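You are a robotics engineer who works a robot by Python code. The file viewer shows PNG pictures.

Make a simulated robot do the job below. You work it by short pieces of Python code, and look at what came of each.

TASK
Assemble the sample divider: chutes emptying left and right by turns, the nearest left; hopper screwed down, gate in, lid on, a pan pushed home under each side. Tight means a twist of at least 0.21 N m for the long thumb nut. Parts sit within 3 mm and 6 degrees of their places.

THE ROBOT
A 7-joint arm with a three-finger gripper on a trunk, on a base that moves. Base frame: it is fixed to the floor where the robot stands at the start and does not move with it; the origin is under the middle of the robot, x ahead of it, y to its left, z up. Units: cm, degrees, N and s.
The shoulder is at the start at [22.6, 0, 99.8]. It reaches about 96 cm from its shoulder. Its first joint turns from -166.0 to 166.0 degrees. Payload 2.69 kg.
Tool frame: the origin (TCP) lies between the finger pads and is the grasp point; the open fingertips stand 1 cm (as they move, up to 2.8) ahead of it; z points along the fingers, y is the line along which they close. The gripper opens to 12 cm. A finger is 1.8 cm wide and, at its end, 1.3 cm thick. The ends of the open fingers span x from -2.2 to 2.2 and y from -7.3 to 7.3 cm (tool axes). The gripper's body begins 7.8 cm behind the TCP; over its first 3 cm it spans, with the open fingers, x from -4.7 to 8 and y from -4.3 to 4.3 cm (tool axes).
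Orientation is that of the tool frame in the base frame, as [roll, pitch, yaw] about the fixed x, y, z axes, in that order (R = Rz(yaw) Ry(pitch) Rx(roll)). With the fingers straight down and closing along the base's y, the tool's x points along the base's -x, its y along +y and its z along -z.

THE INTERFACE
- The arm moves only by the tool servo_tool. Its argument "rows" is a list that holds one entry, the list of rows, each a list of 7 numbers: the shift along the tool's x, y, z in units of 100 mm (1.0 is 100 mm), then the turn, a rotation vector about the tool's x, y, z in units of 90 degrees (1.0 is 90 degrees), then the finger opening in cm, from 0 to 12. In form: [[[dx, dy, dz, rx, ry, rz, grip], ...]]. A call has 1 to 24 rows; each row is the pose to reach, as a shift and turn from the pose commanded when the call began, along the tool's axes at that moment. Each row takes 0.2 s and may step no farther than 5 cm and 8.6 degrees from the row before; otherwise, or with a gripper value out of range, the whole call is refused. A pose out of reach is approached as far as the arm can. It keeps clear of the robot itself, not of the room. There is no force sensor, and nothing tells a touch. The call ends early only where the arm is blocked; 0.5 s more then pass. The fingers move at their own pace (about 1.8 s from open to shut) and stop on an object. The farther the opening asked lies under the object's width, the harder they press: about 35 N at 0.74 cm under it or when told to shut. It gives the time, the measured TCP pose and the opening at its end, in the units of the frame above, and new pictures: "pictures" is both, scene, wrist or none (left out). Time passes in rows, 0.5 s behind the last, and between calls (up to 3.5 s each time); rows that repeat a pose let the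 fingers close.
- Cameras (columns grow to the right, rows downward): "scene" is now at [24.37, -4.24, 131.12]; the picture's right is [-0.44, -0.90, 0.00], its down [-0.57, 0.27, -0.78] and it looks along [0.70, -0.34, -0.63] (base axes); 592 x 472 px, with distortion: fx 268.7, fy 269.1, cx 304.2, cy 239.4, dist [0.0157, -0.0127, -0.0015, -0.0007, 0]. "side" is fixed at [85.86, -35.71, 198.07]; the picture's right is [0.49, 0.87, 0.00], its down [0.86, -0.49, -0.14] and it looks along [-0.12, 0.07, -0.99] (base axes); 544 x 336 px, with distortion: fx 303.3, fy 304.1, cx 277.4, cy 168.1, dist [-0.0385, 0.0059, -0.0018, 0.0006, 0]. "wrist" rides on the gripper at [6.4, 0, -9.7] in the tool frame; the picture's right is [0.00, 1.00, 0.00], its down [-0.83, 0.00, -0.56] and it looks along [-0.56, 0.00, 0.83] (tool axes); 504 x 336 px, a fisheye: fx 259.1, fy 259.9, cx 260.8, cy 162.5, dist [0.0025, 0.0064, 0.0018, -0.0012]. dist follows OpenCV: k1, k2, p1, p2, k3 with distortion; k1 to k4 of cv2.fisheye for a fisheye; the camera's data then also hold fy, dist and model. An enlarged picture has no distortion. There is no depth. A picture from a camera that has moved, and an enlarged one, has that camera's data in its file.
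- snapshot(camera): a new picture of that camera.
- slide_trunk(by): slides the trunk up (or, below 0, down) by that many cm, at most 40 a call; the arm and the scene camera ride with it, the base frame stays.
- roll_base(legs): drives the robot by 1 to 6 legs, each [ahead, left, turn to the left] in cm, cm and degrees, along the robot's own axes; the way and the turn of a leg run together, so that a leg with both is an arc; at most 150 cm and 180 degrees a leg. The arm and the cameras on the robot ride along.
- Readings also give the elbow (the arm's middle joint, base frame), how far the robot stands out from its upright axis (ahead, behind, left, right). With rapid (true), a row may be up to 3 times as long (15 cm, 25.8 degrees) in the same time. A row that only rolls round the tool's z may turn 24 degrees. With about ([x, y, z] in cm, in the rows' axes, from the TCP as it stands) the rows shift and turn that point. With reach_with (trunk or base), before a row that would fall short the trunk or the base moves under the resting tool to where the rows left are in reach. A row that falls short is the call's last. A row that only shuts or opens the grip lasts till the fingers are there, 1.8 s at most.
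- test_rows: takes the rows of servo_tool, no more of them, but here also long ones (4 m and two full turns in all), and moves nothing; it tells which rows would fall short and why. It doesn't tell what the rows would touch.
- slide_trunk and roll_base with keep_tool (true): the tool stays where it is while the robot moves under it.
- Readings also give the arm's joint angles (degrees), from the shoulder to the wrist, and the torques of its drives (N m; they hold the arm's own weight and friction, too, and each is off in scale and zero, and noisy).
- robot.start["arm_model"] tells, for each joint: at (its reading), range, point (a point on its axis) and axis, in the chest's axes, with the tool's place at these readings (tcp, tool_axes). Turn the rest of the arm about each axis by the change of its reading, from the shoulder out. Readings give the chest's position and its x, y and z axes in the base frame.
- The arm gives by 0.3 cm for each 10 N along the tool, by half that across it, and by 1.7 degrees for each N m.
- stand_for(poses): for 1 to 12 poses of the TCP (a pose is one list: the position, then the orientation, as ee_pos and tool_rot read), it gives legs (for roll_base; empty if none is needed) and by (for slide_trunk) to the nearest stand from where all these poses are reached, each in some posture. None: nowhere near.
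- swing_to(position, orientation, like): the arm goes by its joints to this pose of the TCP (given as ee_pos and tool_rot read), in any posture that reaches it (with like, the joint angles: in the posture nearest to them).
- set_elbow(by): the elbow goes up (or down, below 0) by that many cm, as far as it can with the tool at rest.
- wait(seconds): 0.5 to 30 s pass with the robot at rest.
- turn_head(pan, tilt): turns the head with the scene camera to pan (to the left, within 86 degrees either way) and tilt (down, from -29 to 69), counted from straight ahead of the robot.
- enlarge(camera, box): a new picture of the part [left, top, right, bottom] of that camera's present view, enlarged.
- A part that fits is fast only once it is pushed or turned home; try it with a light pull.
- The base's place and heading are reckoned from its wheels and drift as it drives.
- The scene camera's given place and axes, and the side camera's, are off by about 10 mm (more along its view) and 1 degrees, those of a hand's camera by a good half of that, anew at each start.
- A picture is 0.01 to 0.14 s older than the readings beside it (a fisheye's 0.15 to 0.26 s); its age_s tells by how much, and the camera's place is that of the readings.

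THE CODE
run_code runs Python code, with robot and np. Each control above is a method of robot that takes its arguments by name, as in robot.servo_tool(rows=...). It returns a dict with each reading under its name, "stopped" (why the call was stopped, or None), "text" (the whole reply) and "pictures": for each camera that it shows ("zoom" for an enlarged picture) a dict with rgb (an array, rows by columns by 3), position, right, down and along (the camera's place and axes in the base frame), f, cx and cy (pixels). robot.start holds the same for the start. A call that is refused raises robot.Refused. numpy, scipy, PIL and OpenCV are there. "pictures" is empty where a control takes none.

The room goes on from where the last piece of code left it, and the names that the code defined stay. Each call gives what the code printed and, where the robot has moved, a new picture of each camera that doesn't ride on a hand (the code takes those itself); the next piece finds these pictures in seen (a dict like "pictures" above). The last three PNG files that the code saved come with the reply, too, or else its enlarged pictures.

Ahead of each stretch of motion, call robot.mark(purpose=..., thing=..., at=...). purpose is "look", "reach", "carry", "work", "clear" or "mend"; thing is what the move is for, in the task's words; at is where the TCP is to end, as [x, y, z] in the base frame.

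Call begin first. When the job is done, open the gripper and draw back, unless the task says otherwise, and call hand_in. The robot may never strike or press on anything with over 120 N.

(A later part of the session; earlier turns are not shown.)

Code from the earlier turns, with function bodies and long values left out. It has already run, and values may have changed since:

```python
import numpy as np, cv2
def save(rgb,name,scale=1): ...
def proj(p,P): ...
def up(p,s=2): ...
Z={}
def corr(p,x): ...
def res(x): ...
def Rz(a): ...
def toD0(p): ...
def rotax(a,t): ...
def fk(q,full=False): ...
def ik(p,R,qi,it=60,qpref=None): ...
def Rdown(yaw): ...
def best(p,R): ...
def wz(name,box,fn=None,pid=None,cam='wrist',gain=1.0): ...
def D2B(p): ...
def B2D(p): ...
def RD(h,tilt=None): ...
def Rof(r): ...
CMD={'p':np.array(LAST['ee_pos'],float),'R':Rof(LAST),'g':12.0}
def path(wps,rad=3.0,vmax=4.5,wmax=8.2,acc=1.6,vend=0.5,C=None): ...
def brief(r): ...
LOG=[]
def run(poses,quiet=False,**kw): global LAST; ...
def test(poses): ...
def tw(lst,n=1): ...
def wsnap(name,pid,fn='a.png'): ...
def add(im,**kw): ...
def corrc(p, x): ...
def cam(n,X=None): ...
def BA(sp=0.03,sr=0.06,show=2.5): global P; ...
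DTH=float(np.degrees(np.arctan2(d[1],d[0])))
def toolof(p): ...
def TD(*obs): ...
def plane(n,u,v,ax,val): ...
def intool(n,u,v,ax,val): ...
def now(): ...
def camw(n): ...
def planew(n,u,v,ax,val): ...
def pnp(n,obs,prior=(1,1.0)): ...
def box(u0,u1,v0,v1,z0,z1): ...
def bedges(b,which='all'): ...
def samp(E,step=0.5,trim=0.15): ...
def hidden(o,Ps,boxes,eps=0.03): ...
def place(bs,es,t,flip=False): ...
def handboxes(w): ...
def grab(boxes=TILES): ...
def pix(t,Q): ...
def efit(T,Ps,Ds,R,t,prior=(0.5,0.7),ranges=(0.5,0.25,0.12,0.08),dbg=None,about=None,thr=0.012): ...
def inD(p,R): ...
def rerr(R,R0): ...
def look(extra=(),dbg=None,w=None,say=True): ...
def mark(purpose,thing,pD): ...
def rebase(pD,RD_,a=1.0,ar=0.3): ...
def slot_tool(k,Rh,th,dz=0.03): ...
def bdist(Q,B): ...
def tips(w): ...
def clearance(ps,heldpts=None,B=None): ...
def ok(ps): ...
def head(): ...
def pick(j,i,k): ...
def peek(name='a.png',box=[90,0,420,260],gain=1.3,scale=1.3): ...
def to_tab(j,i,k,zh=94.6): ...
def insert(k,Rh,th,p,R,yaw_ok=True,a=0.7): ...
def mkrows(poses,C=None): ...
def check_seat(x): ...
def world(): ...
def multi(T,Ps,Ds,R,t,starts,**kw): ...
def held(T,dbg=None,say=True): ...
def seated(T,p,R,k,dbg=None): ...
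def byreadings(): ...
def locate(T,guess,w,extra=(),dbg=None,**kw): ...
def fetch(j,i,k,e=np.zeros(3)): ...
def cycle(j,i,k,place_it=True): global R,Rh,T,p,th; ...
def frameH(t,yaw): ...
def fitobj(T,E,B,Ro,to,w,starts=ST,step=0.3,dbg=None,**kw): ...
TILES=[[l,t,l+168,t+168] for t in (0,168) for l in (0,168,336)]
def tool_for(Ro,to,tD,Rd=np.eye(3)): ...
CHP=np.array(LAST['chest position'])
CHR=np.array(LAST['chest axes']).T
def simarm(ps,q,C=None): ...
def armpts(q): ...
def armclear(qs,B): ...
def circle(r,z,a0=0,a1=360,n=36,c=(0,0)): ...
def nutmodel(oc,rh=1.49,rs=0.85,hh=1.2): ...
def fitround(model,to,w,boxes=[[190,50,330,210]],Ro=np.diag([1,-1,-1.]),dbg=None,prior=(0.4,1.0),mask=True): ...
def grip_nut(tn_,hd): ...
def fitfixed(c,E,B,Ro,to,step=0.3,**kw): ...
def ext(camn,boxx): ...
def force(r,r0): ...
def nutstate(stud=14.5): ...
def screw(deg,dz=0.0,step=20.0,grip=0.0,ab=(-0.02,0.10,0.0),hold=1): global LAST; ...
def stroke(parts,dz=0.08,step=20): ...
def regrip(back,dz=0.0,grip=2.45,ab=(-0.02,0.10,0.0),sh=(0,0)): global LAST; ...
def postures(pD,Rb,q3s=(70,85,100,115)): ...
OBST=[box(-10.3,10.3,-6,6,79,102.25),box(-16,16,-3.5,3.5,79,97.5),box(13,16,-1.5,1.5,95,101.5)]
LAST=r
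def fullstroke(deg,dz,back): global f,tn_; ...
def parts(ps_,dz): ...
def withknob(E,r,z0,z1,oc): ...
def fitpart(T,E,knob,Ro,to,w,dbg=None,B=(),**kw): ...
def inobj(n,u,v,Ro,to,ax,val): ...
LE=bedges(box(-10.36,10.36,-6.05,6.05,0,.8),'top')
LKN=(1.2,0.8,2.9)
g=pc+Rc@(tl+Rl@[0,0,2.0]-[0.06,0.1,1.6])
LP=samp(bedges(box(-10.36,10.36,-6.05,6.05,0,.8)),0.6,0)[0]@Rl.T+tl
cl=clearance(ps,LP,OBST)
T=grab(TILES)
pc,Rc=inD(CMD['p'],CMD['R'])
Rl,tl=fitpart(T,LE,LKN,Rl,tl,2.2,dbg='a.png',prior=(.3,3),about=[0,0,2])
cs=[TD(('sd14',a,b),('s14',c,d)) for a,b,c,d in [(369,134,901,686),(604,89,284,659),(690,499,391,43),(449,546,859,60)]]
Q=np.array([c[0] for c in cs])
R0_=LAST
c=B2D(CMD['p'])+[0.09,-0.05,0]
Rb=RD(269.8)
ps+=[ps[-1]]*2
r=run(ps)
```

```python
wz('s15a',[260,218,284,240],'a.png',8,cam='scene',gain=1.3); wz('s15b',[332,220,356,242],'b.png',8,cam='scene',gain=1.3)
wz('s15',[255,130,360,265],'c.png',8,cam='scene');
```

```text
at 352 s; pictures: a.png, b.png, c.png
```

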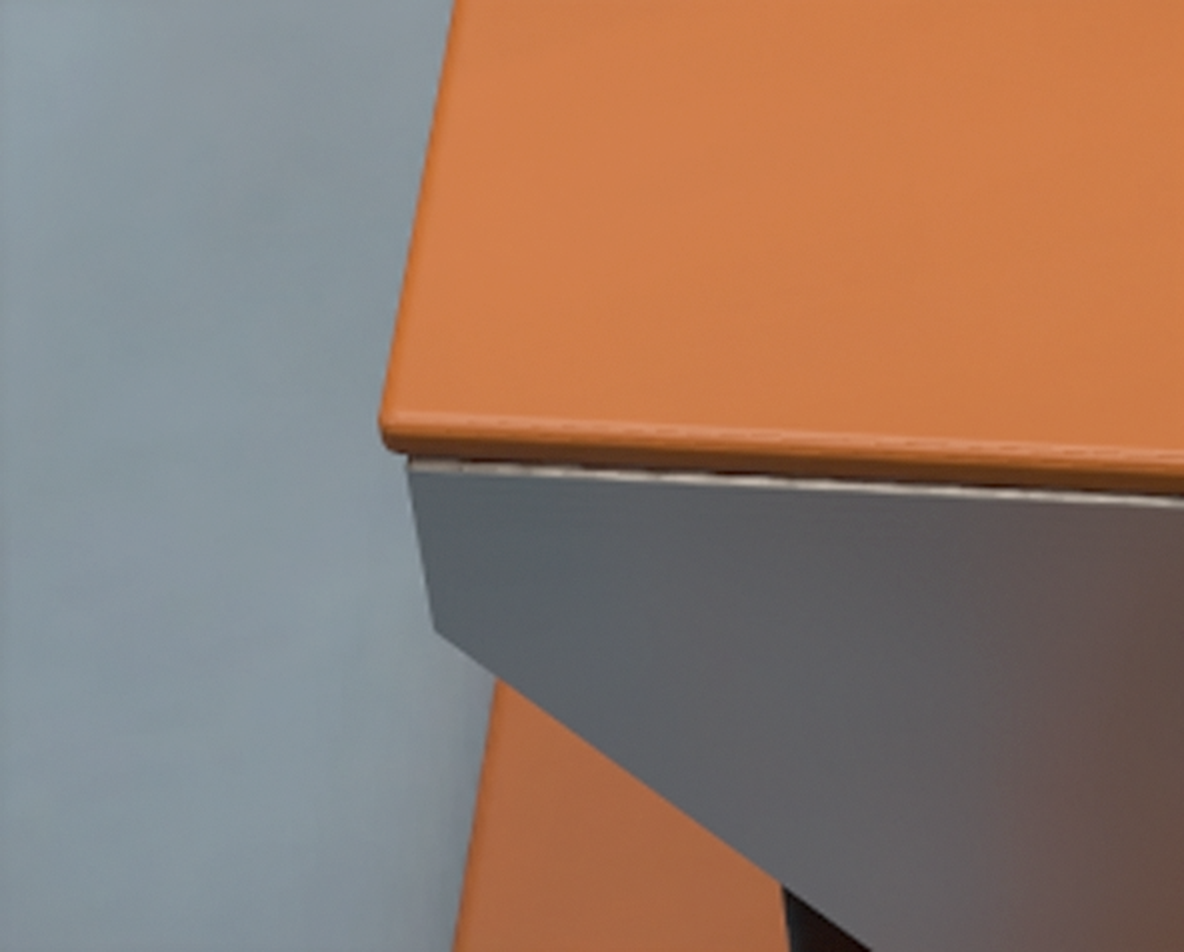

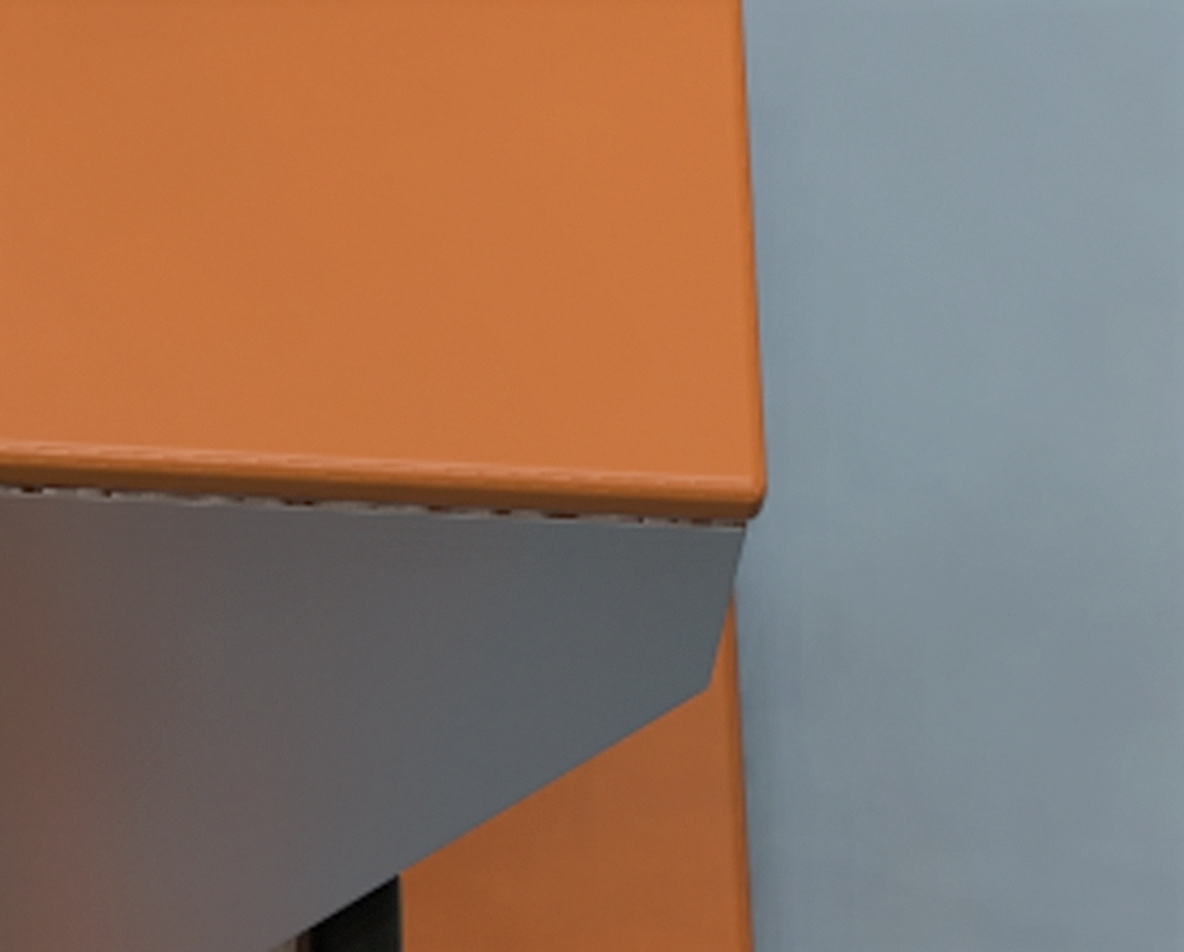

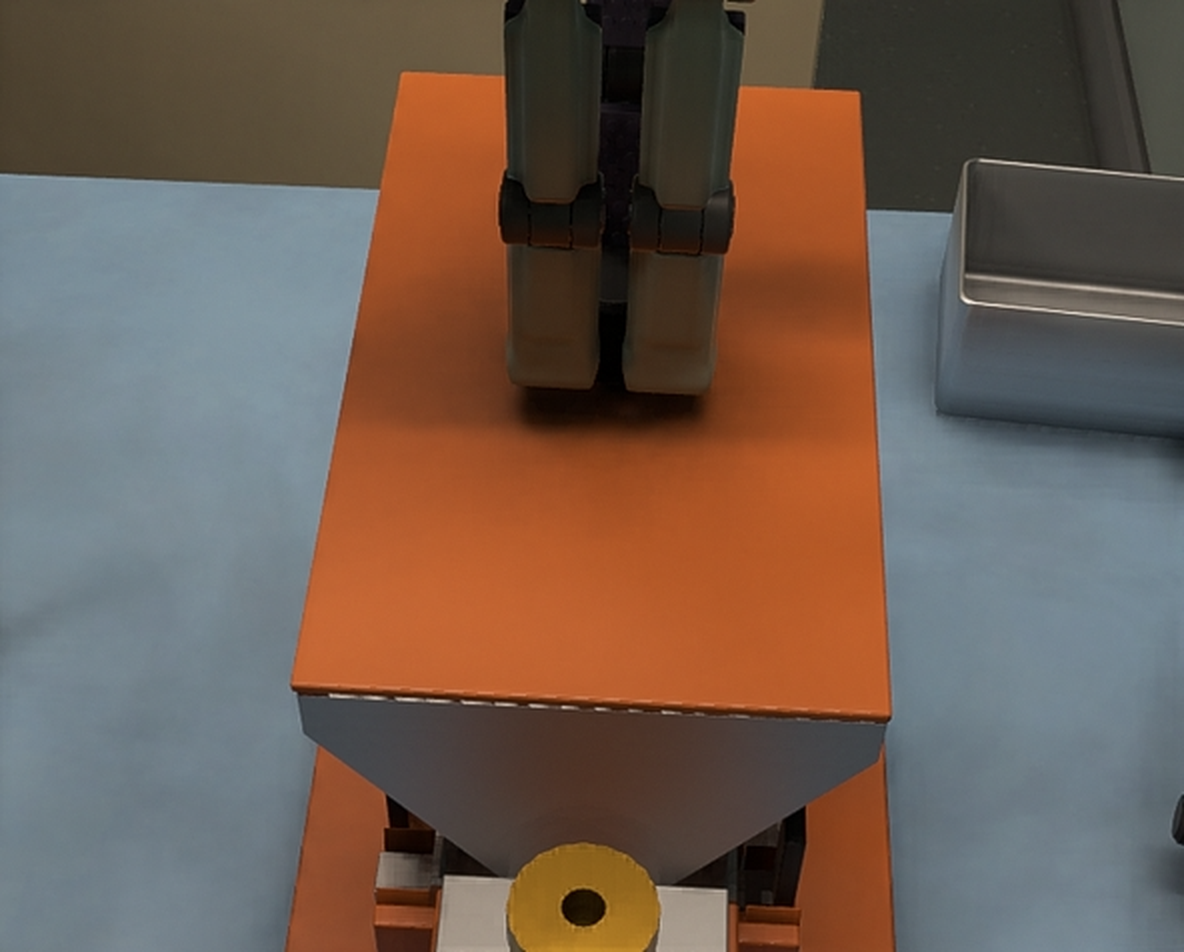

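```python
cs=[TD(('sd14',a,b),('s15',c,d)) for a,b,c,d in [(371,141,890,714),(605,97,292,685),(687,501,401,72),(446,548,860,91)]]
for c in cs: print(c)
Q=np.array([c[0] for c in cs]); print('centre',Q.mean(0),'yaw',np.degrees(np.arctan2((Q[2]+Q[3]-Q[0]-Q[1])[1],(Q[2]+Q[3]-Q[0]-Q[1])[0])))
print('rim',plane('s15a',408,470,0,-10.26),plane('s15b',744,529,0,-10.26),'rim band foot',plane('s15a',434,630,0,-10.26))
print('lid edge top/bottom',plane('s15a',383,415,0,-10.33),plane('s15a',390,452,0,-10.33),plane('s15b',764,482,0,-10.33),plane('s15b',757,519,0,-10.33))
print('lid on table',plane('s2_f',488,493,0,22.37),plane('s2_f',490,500,0,22.37))
```

```text
(array([-10.25,  -5.97, 102.7 ]), array([0., 0.]))
(array([-10.2 ,   6.13, 102.63]), array([0.02, 0.02]))
(array([ 10.44,   6.06, 102.77]), array([0.01, 0.01]))
(array([ 10.4 ,  -6.09, 102.8 ]), array([0.02, 0.02]))
centre [  0.1    0.03 102.72] yaw -0.2557085776401122
rim [-10.26   6.05 102.35] [-10.26  -5.97 102.35] rim band foot [-10.26   6.06 101.06]
lid edge top/bottom [-10.33   6.11 102.86] [-10.33   6.11 102.58] [-10.33  -5.99 102.82] [-10.33  -6.   102.53]
lid on table [22.37 39.51 79.47] [22.37 39.56 79.16]
at 352 s; pictures: none, as the robot has not moved
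```

```python
mark('work','lid',B2D(CMD['p']))
c=B2D(CMD['p']); Rb=CMD['R']
r=run([(D2B(c+[0,0,-.25]),Rb,0),(D2B(c+[0,0,-.5]),Rb,0),(D2B(c+[0,0,-.5]),Rb,0)]); print(force(r,R0_))
wz('s15a',[260,218,284,240],'a.png',8,cam='scene',gain=1.3)
r=run([(D2B(c+[0,0,z]),Rb,0) for z in (0.0,0.45,0.7,0.88,0.88)]); print(force(r,R0_)); byreadings()
wz('s15b',[260,218,284,240],'b.png',8,cam='scene',gain=1.3);
```

```text
t 352.6 D [  0.18  -0.02 105.59] err [0.09 0.03 1.04] rot err [ 0.3  -0.2  -0.31] w 2.31 stopped None
   q [-67.1, 111.1, 59.1, 118.4, 56.1, 104.7, 29.5] tq [1.34, 8.95, -1.64, 0.93, -0.81, -0.69, 0.01] elb [-19.  28. 118.] trunk [-61.2, 0.1]
(array([ 2.39,  4.96, 26.1 ]), -0.09)
t 353.7 D [  0.29  -0.16 105.95] err [ 0.2  -0.11  0.02] rot err [ 0.3   0.1  -0.21] w 2.31 stopped None
   q [-67.0, 111.4, 58.7, 117.9, 55.5, 105.1, 29.5] tq [-0.45, 13.19, -8.75, -4.93, 0.01, 0.01, 0.04] elb [-19.  28. 118.] trunk [-61.2, 0.1]
(array([ 0.35,  0.54, -0.56]), -0.06)
by readings - aim [0.05 0.09 0.17]
at 354 s; pictures: scene, side, a.png, b.png
```

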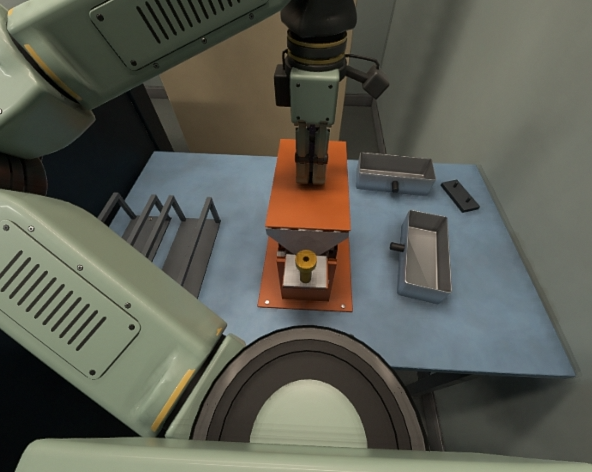

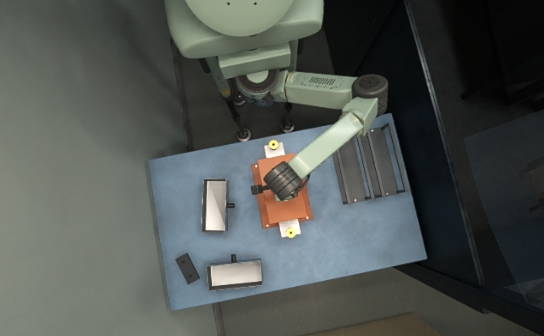

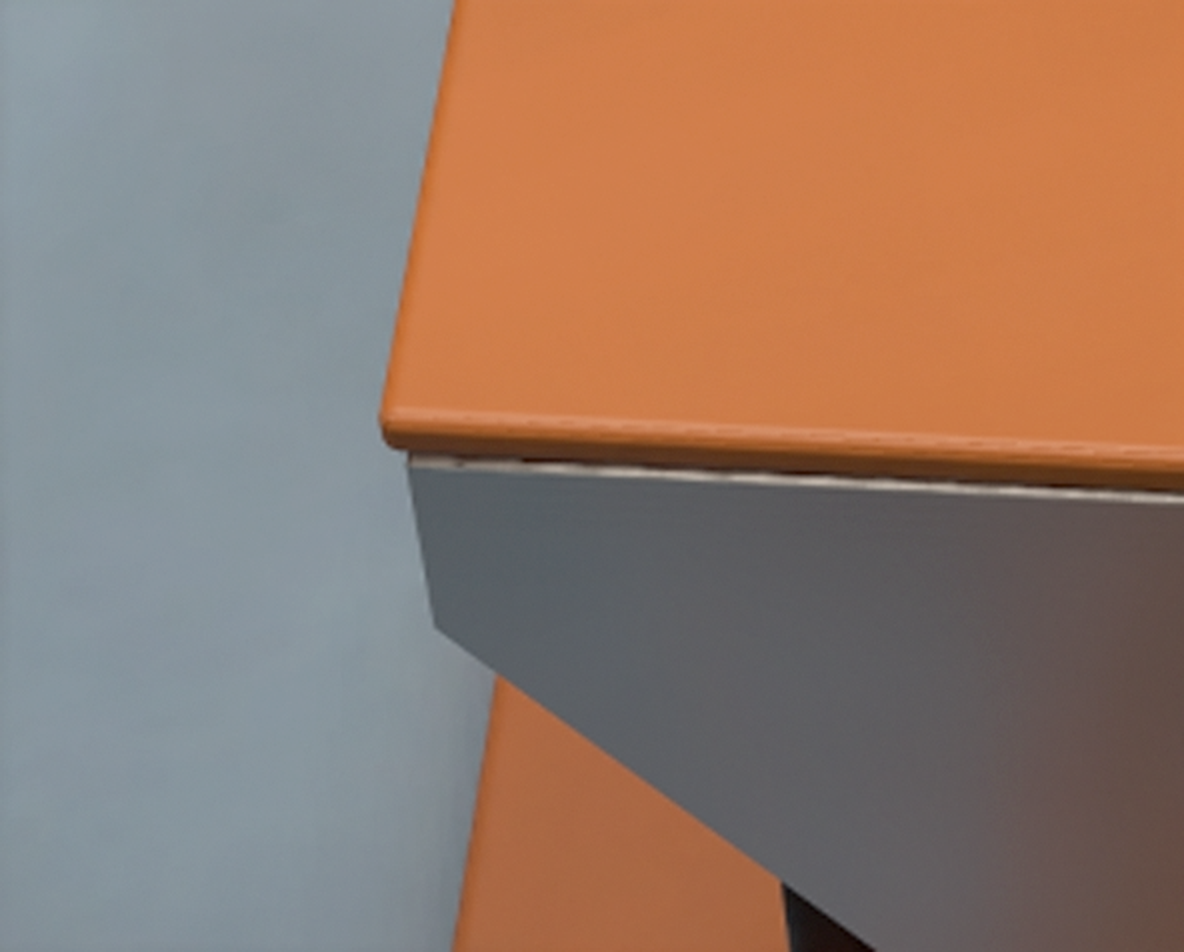

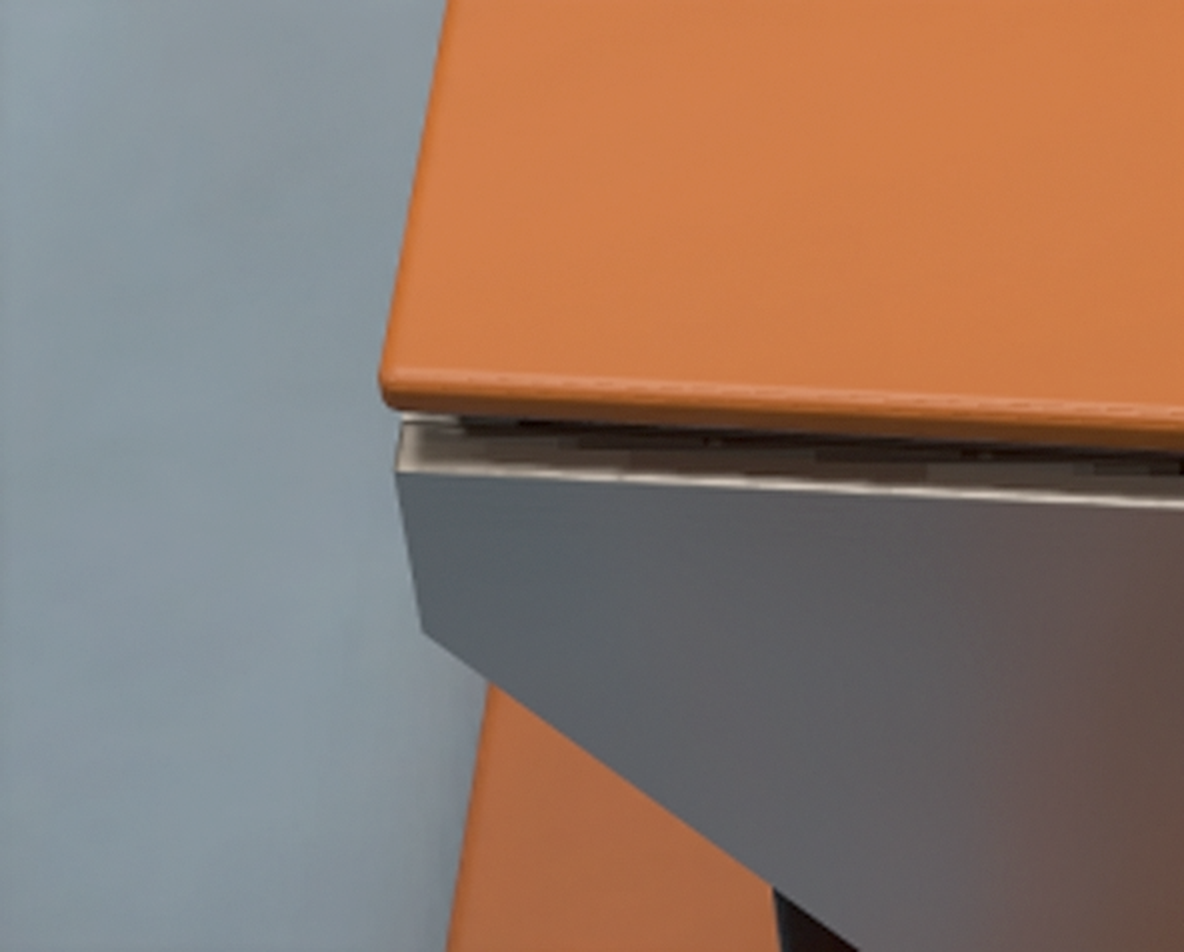

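```python
c2=c+[-0.07,0,0]
ps=[(D2B(c2+[0,0,z]),Rb,0) for z in (0.6,0.3,0.0,0.0,0.3,0.45)]+[(D2B(c2+[0,0,.45]),Rb,4.0)]
r=run(ps,quiet=True); mark('clear','lid',c2+[0,0,4.5])
ps=path([(D2B(c2+[0,0,4.5]),Rb,4.0,2.5)],vend=.6); ps+=[ps[-1]]; r=run(ps)
wz('s15',[255,130,360,265],'a.png',8,cam='scene')
wz('sp1',[380,200,460,310],'b.png',8,cam='scene'); wz('sp2',[350,145,445,205],'c.png',8,cam='scene');
```

```text
t 356.8 D [  0.05  -0.18 109.65] err [ 0.03 -0.13  0.1 ] rot err [ 0.3  -0.1  -0.21] w 3.94 stopped None
   q [-66.4, 113.9, 55.6, 113.7, 52.8, 108.2, 30.2] tq [0.15, 12.49, -7.33, -4.68, 0.0, 0.02, 0.11] elb [-19.  28. 120.] trunk [-61.2, 0.1]
at 357 s; pictures: scene, side, a.png, b.png, c.png
```

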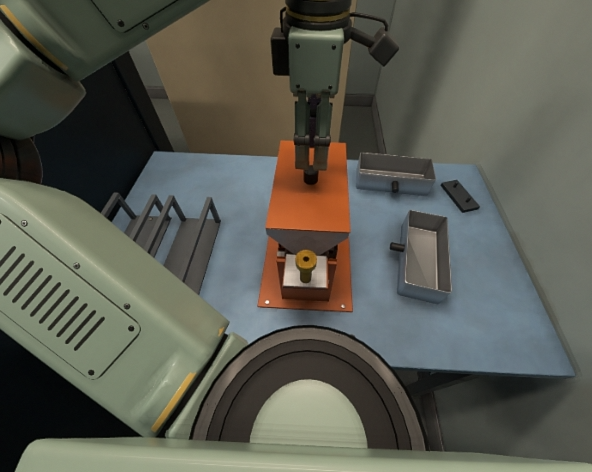

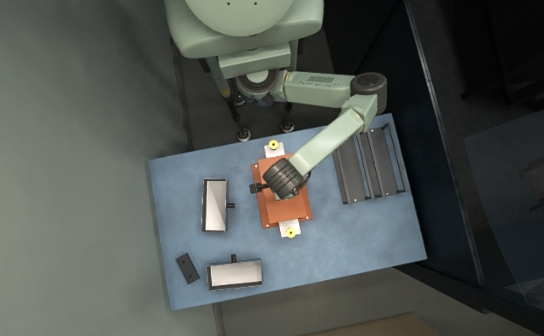

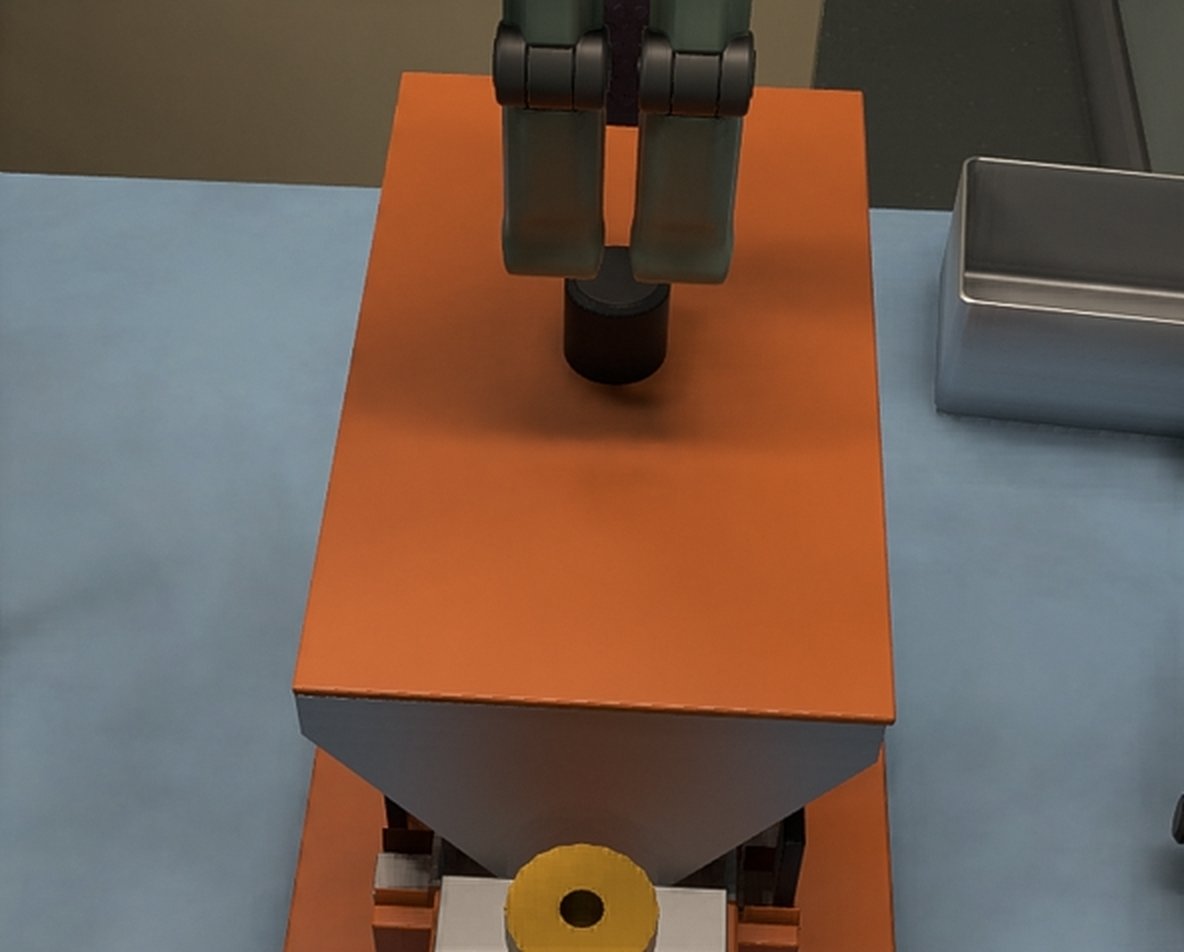

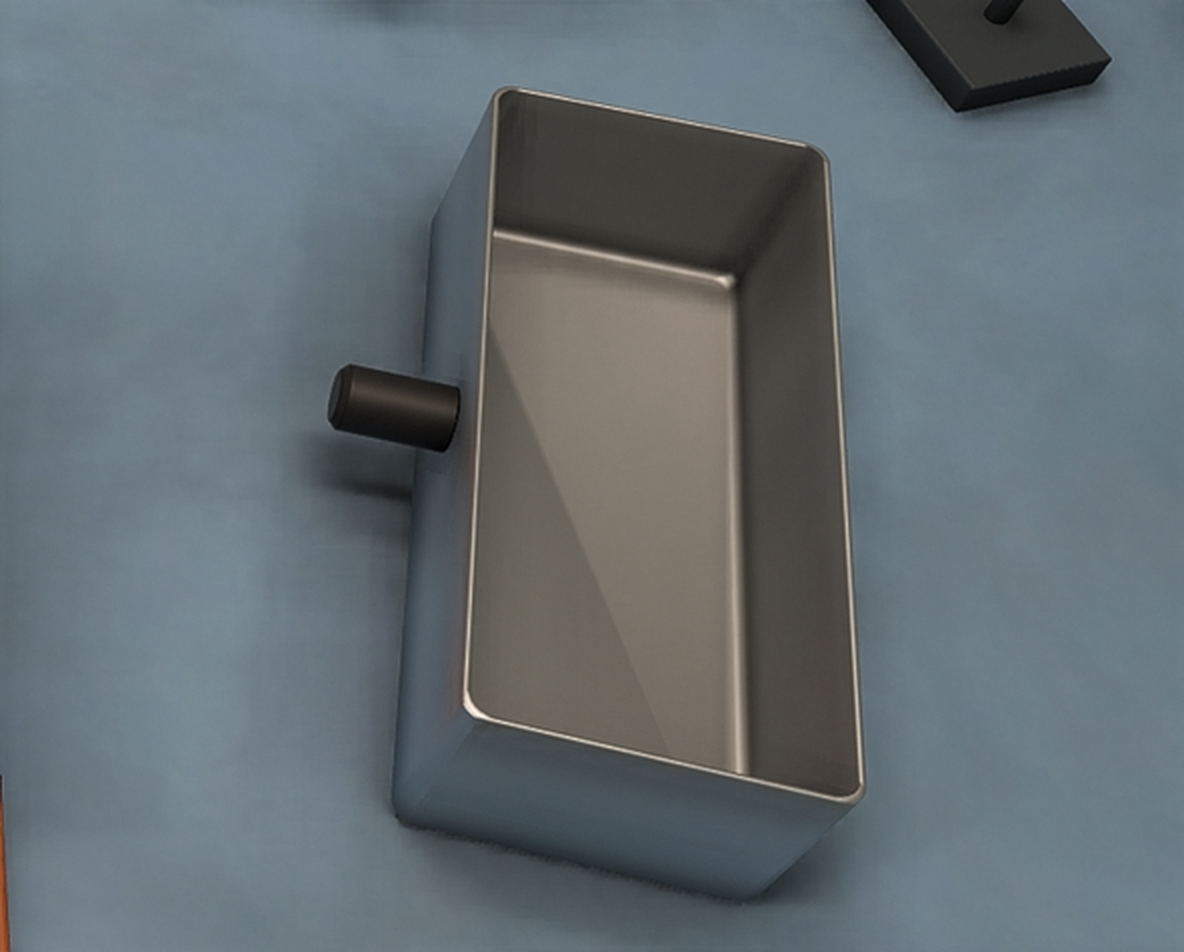

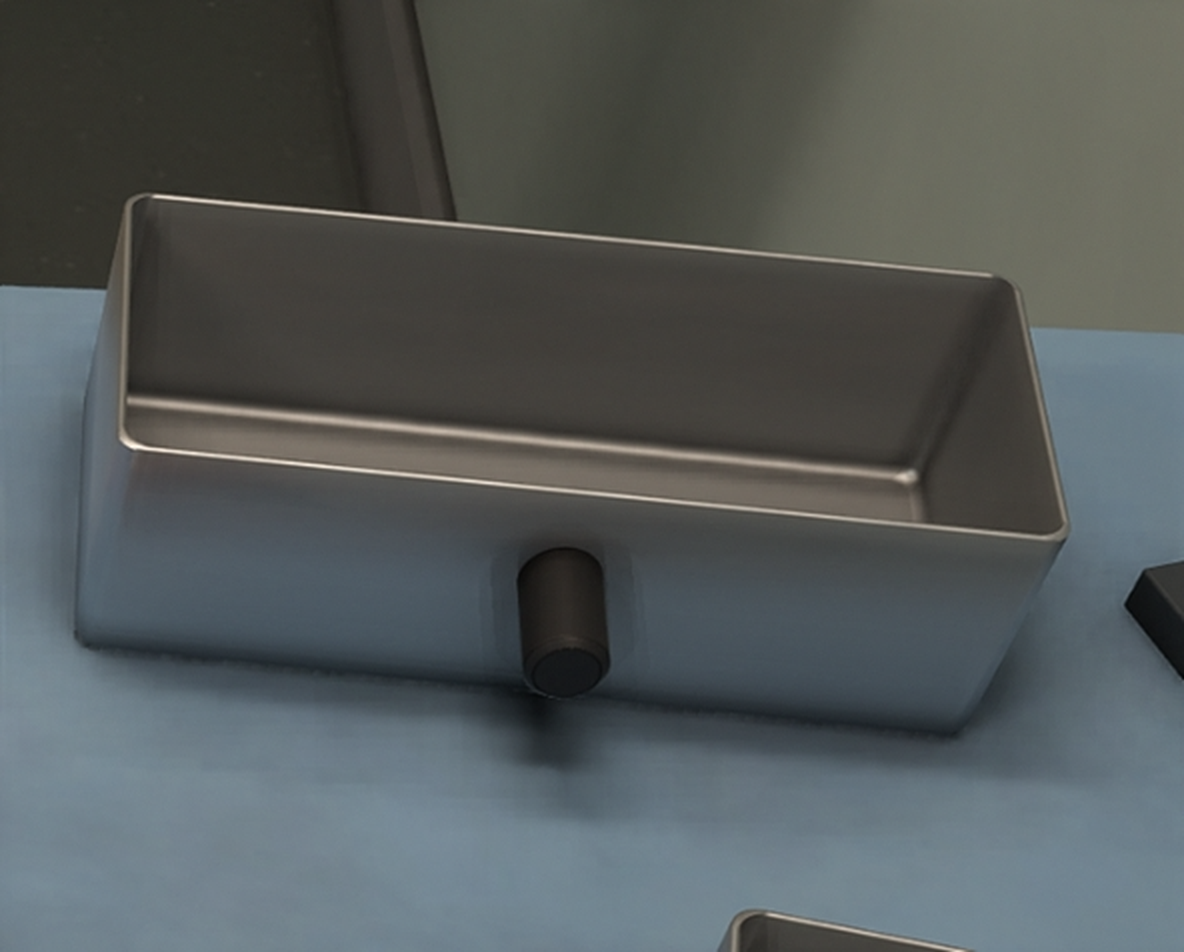

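```python
for nm,im,sd,pts,kn in [('pan1','sp1','sd_hop',[(461,714,767,166),(866,803,605,163),(829,148,589,539),(495,85,755,542)],(337,398,825,351)),('pan2','sp2','sd_nut',[(120,446,940,210),(1071,542,412,269),(1017,276,431,514),(127,192,966,456)],(566,671,680,145))]:
    cs=[TD((im,a,b),(sd,c,d)) for a,b,c,d in pts]; Q=np.array([c[0] for c in cs]); print(nm,Q,[c[1][0] for c in cs])
    e=[Q[(i+1)%4]-Q[i] for i in range(4)]; print('centre',Q.mean(0),[round(float(np.linalg.norm(a)),2) for a in e],[round(float(np.degrees(np.arctan2(a[1],a[0]))),1) for a in e],'knob end',TD((im,*kn[:2]),(sd,*kn[2:])))
print('knob dia',np.linalg.norm(plane('sd_nut',658,190,2,83.5)-plane('sd_nut',707,185,2,83.5)))
print('pan 2 foot',plane('sp2',76,640,2,78.6),plane('sp2',962,736,2,78.6))
```

```text
pan1 [[ -8.43 -19.8   84.52]
 [-10.27 -28.45  84.78]
 [  9.53 -32.71  84.46]
 [ 11.41 -23.99  84.33]] [np.float64(0.02), np.float64(0.02), np.float64(0.05), np.float64(0.03)]
centre [  0.56 -26.24  84.52] [8.85, 20.25, 8.92, 20.28] [-102.0, -12.1, 77.8, 168.1] knob end (array([  2.  , -18.87,  82.12]), array([0.09, 0.09]))
pan2 [[ 23.8  -12.88  84.62]
 [ 22.11 -32.87  84.57]
 [ 30.98 -33.64  84.57]
 [ 32.78 -13.62  84.51]] [np.float64(0.0), np.float64(0.01), np.float64(0.05), np.float64(0.03)]
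centre [ 27.42 -23.25  84.57] [20.07, 8.91, 20.11, 9.02] [-94.8, -5.0, 84.9, 175.3] knob end (array([ 19.82, -22.51,  82.39]), array([0.01, 0.01]))
knob dia 1.8804625066250586
pan 2 foot [ 24.12 -12.94  78.6 ] [ 22.29 -32.88  78.6 ]
at 357 s; pictures: none, as the robot has not moved
```

```python
wz('arm_sd',[255,60,400,210],'a.png',None,cam='side',gain=1.2)
for q in [LAST['joint angles']]:
    p1,R1,pts,axs=fk(np.array(q),True); B_=np.array([CHP+CHR@a for a in pts])
    print([np.round(B2D(b),1).tolist() for b in B_]); print(np.round(proj(cam('arm_sd'),B_)), Z['arm_sd']['f'],B2D(cam('arm_sd')['position']))
print(np.round(axs@CHR.T@Rz(DTH),2))
```

```text
[[-34.2, -1.0, 113.6], [-34.2, -1.0, 103.6], [-30.3, 8.1, 108.0], [-19.0, 27.5, 120.0], [-11.4, 19.9, 125.6], [0.1, -0.3, 133.2], [0.1, -0.2, 126.2]]
[[232.  62.]
 [241. 121.]
 [372. 123.]
 [722. 162.]
 [652. 275.]
 [344. 530.]
 [343. 542.]] 1338.2 [  5.83  -2.34 199.71]
[[ 0.    0.   -1.  ]
 [ 0.92 -0.39  0.  ]
 [ 0.36  0.84  0.41]
 [ 0.65  0.09 -0.75]
 [ 0.47 -0.83  0.31]
 [ 0.87  0.5   0.  ]
 [ 0.    0.   -1.  ]]
at 357 s; pictures: a.png
```

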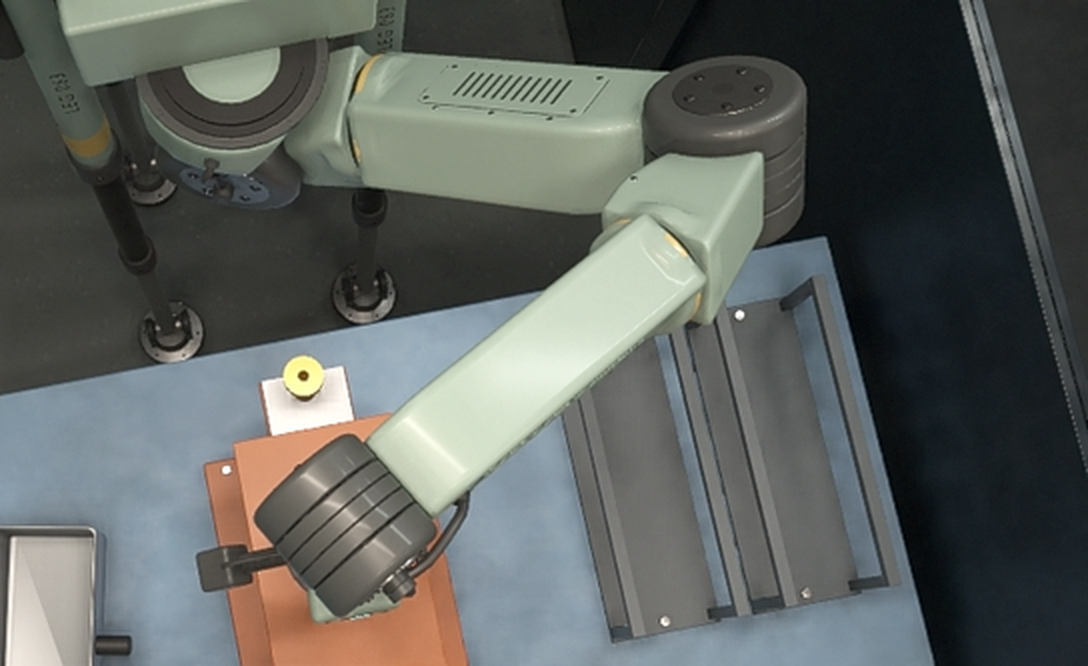

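```python
print(inD(CMD['p'],CMD['R']), CMD.keys())
print(OBST)
print(TILES)
```

```text
(array([  0.02,  -0.05, 109.55]), array([[-0., -1.,  0.],
       [-1.,  0.,  0.],
       [ 0.,  0., -1.]])) dict_keys(['p', 'R', 'g'])
[array([[-10.3 ,  -6.  ,  79.  ],
       [ 10.3 ,   6.  , 102.25]]), array([[-16. ,  -3.5,  79. ],
       [ 16. ,   3.5,  97.5]]), array([[ 13. ,  -1.5,  95. ],
       [ 16. ,   1.5, 101.5]]), array([[-16. ,  -1.5,  95. ],
       [-13. ,   1.5, 101.5]])]
[[0, 0, 168, 168], [168, 0, 336, 168], [336, 0, 504, 168], [0, 168, 168, 336], [168, 168, 336, 336], [336, 168, 504, 336]]
at 357 s; pictures: none, as the robot has not moved
```

```python
s=robot.enlarge(camera='side',box=[170,60,400,290])['pictures']['zoom']; save(s['rgb'],'a.png',1.5)
s=robot.snapshot(camera='scene')['pictures']['scene']; save(s['rgb'],'b.png',2)
```

```text
at 357 s; pictures: a.png, b.png
```

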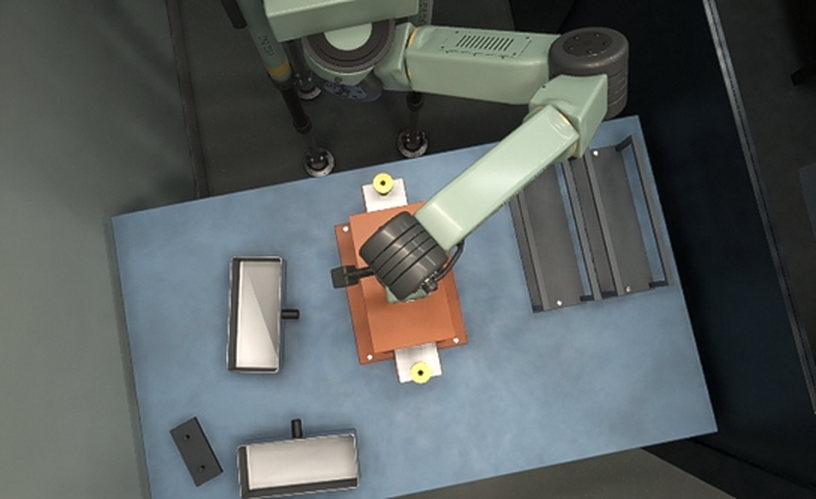

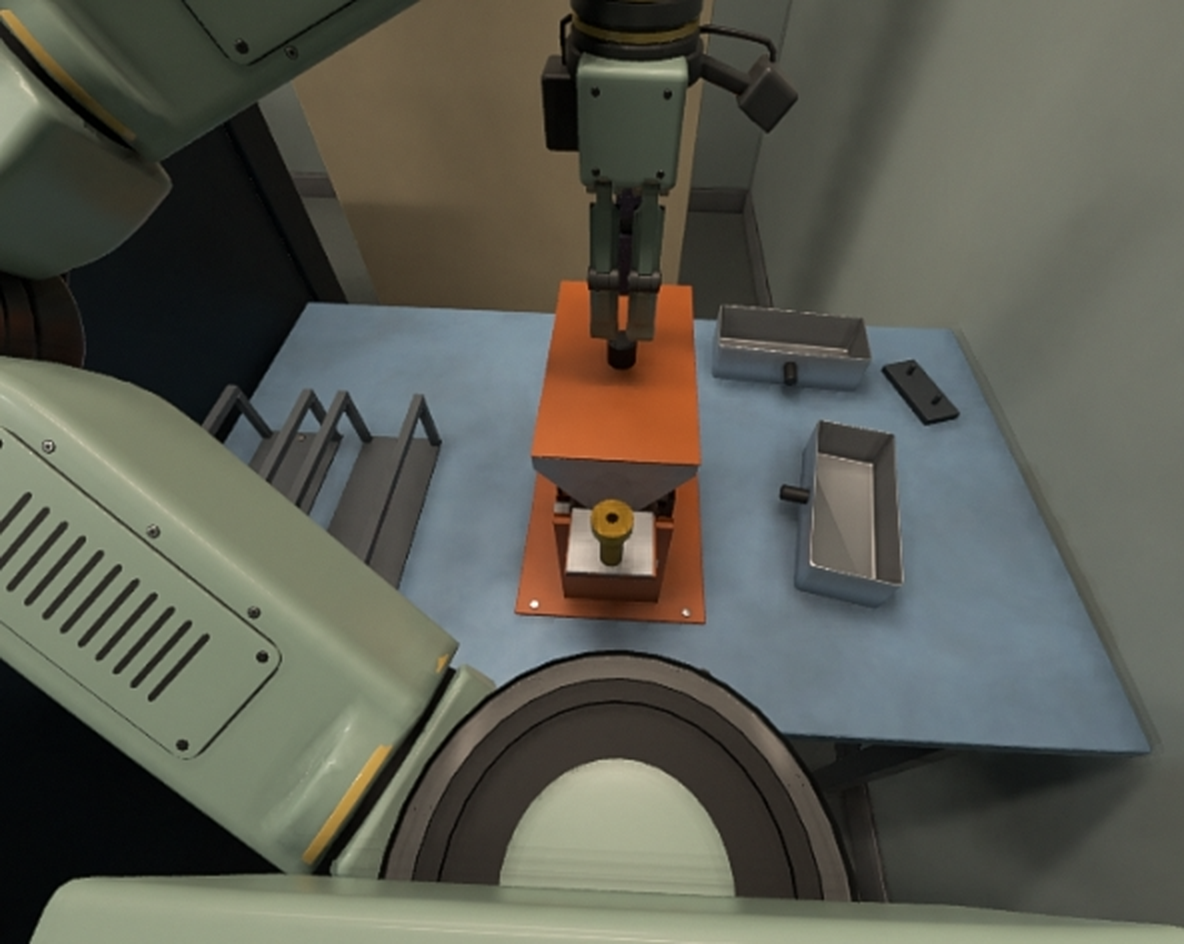

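```python
OBST=[box(-10.3,10.3,-6.05,6.05,96,102.6),box(-10.8,10.8,-5,5,79,97.5),box(-16,16,-3.5,3.5,79,97.5),box(13,16,-1.5,1.5,95,101.6),box(-16,-13,-1.5,1.5,95,101.6),box(-1.2,1.2,-1.2,1.2,102,104.7)]
RACKS=[box(-17.6,9.6,23,33,78.6,87.5),box(-17.6,9.6,36,46,78.6,87.5)]
def RP(h,lean): # heading h, top of the hand leaning toward h
    return RD(h,lean*np.array([-np.sin(np.radians(h)),np.cos(np.radians(h)),0]))
print(inD(np.zeros(3),RP(90,12))[1])
HANDP=samp(bedges(box(-4.7,3,-4.3,4.3,-20,-7.8))+bedges(box(3,8.4,-2.4,2.4,-20,-7.8)),0.7,0)[0]
for nm,pD,h in (('pick1',(1.85,-19.5,83.7),78),('place1',(0,11.55,84.2),90),('pick2',(20.5,-22.6,83.7),175),('place2',(0,-11.55,84.2),270),('pre2',(0,-17,84.6),270)):
    for lean in (6,12):
        Rb=RP(h,lean); Q=HANDP@inD(np.zeros(3),Rb)[1].T+np.array(pD)
        print(nm,lean,'hand clr',round(bdist(Q,OBST+RACKS),1)); postures(pD,Rb,(55,65,75,85))
print([ (np.round(B2D(l[1]['ee_pos'])),np.round(l[1]['joint angles']),np.round(B2D(l[1]['elbow']))) for l in LOG[-8:]])
```

```text
[[ 0.    1.   -0.  ]
 [ 0.98 -0.   -0.21]
 [-0.21  0.   -0.98]]
pick1 6 hand clr 2.7
[ -22.   50.   55.  124.  111.  131. -158.] 0.0 [-6.  8. 82.] [-4.7]
[ -29.   60.   65.  124.  103.  120. -162.] 0.0 [-5. 12. 87.] [-4.5]
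[ -34.   74.   75.  124.   94.  105. -164.] 0.0 [-4. 16. 94.] [-4.5]
[ -37.   91.   85.  124.   84.   88. -164.] 0.0 [ -4.  18. 105.] [-3.2]
pick1 12 hand clr 0.8
[ -26.   49.   55.  125.  108.  126. -156.] 0.0 [-7.  9. 81.] [-4.5]
[ -33.   59.   65.  125.  101.  115. -160.] 0.0 [-6. 14. 86.] [-4.5]
[ -38.   72.   75.  125.   93.  101. -162.] 0.0 [-5. 18. 94.] [-4.5]
[ -41.   90.   85.  125.   83.   83. -161.] 0.0 [ -5.  20. 104.] [-3.5]
place1 6 hand clr 2.0
[ -71.   49.   55.  129.  104.  135. -129.] 0.0 [-22.  25.  82.] [4.9]
[ -78.   59.   65.  129.   97.  123. -132.] 0.0 [-25.  30.  87.] [4.9]
[ -84.   74.   75.  129.   89.  107. -133.] 0.0 [-28.  33.  95.] [4.9]
[ -88.   94.   85.  129.   79.   88. -131.] 0.0 [-30.  35. 106.] [4.9]
place1 12 hand clr 3.0
[ -74.   49.   55.  127.   99.  131. -129.] 0.0 [-24.  26.  82.] [6.9]
[ -81.   59.   65.  127.   93.  120. -130.] 0.0 [-26.  30.  86.] [6.9]
[ -87.   73.   75.  127.   85.  104. -130.] 0.0 [-29.  34.  94.] [6.9]
[ -90.   92.   85.  127.   76.   86. -126.] 0.0 [-31.  35. 105.] [6.9]
pick2 6 hand clr 13.1
[-12.  65.  55.  88. 126. 117. 128.] 0.0 [-1.  4. 90.] [-5.2]
[-16.  72.  65.  88. 116. 110. 124.] 0.0 [ 0.  6. 94.] [-5.0]
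[-19.  81.  75.  88. 105. 102. 120.] 0.0 [ 1.  8. 99.] [-4.5]
[-21.  90.  85.  88.  95.  92. 119.] 0.0 [  1.   9. 104.] [-2.6]
pick2 12 hand clr 12.2
[-13.  62.  55.  94. 132. 116. 128.] 0.0 [-2.  4. 89.] [-5.1]
[-18.  70.  65.  94. 121. 109. 123.] 0.0 [-1.  7. 93.] [-4.6]
[-21.  79.  75.  94. 111. 100. 118.] 0.0 [ 0.  9. 98.] [-4.5]
[-23.  89.  85.  94. 101.  90. 115.] 0.0 [  0.  10. 104.] [-3.0]
place2 6 hand clr 2.0
[-27.  48.  55. 130. 113. 145.  12.] 0.0 [-8.  9. 81.] [-4.5]
[-34.  59.  65. 130. 103. 134.   6.] 0.0 [-6. 14. 86.] [-4.5]
[-40.  74.  75. 130.  94. 118.   4.] 0.0 [-6. 19. 95.] [-4.5]
[-44.  94.  85. 130.  84.  97.   4.] 0.0 [ -6.  22. 106.] [-1.9]
place2 12 hand clr 3.1
[-23.  48.  55. 128. 116. 150.  12.] 0.0 [-7.  8. 81.] [-4.6]
[-30.  58.  65. 128. 105. 139.   5.] 0.0 [-5. 12. 86.] [-4.5]
[-36.  73.  75. 128.  95. 124.   1.] 0.0 [-4. 17. 94.] [-4.5]
[-39.  92.  85. 128.  85. 104.   1.] 0.0 [ -4.  19. 105.] [-2.7]
pre2 6 hand clr 7.4
[-18.  51.  55. 126. 112. 143.   6.] 0.0 [-5.  6. 83.] [-5.0]
[-25.  61.  65. 126. 102. 131.   0.] 0.0 [-4. 10. 88.] [-4.5]
[-31.  76.  75. 126.  93. 116.  -2.] 0.0 [-2. 14. 96.] [-4.5]
[-34.  94.  85. 126.  83.  97.  -1.] 0.0 [ -3.  17. 107.] [-1.7]
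pre2 12 hand clr 8.4
[-14.  51.  55. 124. 115. 148.   5.] 0.0 [-5.  4. 83.] [-5.0]
[-21.  61.  65. 124. 104. 137.  -1.] 0.0 [-3.  8. 88.] [-4.5]
[-27.  75.  75. 124.  94. 122.  -4.] 0.0 [-1. 12. 95.] [-4.5]
[-30.  93.  85. 124.  84. 105.  -4.] 0.0 [ -1.  14. 106.] [-2.5]
[(array([27., 28., 86.]), array([-50.,  98.,  94.,  50.,  81.,  92.,   9.]), array([ -9.,  24., 108.])), (array([27., 28., 82.]), array([-50.,  95.,  96.,  51.,  83.,  89.,   9.]), array([ -9.,  25., 106.])), (array([ -0.,  -0., 107.]), array([-67., 112.,  58., 117.,  55., 106.,  29.]), array([-19.,  28., 119.])), (array([  0.,  -0., 106.]), array([-67., 111.,  59., 118.,  56., 105.,  30.]), array([-19.,  28., 118.])), (array([  0.,  -0., 106.]), array([-67., 111.,  59., 118.,  56., 105.,  30.]), array([-19.,  28., 118.])), (array([  0.,  -0., 106.]), array([-67., 111.,  59., 118.,  56., 105.,  30.]), array([-19.,  28., 118.])), (array([  0.,  -0., 106.]), array([-67., 111.,  59., 119.,  56., 105.,  29.]), array([-19.,  29., 118.])), (array([  0.,  -0., 110.]), array([-66., 114.,  56., 114.,  53., 108.,  30.]), array([-19.,  28., 120.]))]
at 357 s; pictures: none, as the robot has not moved
```

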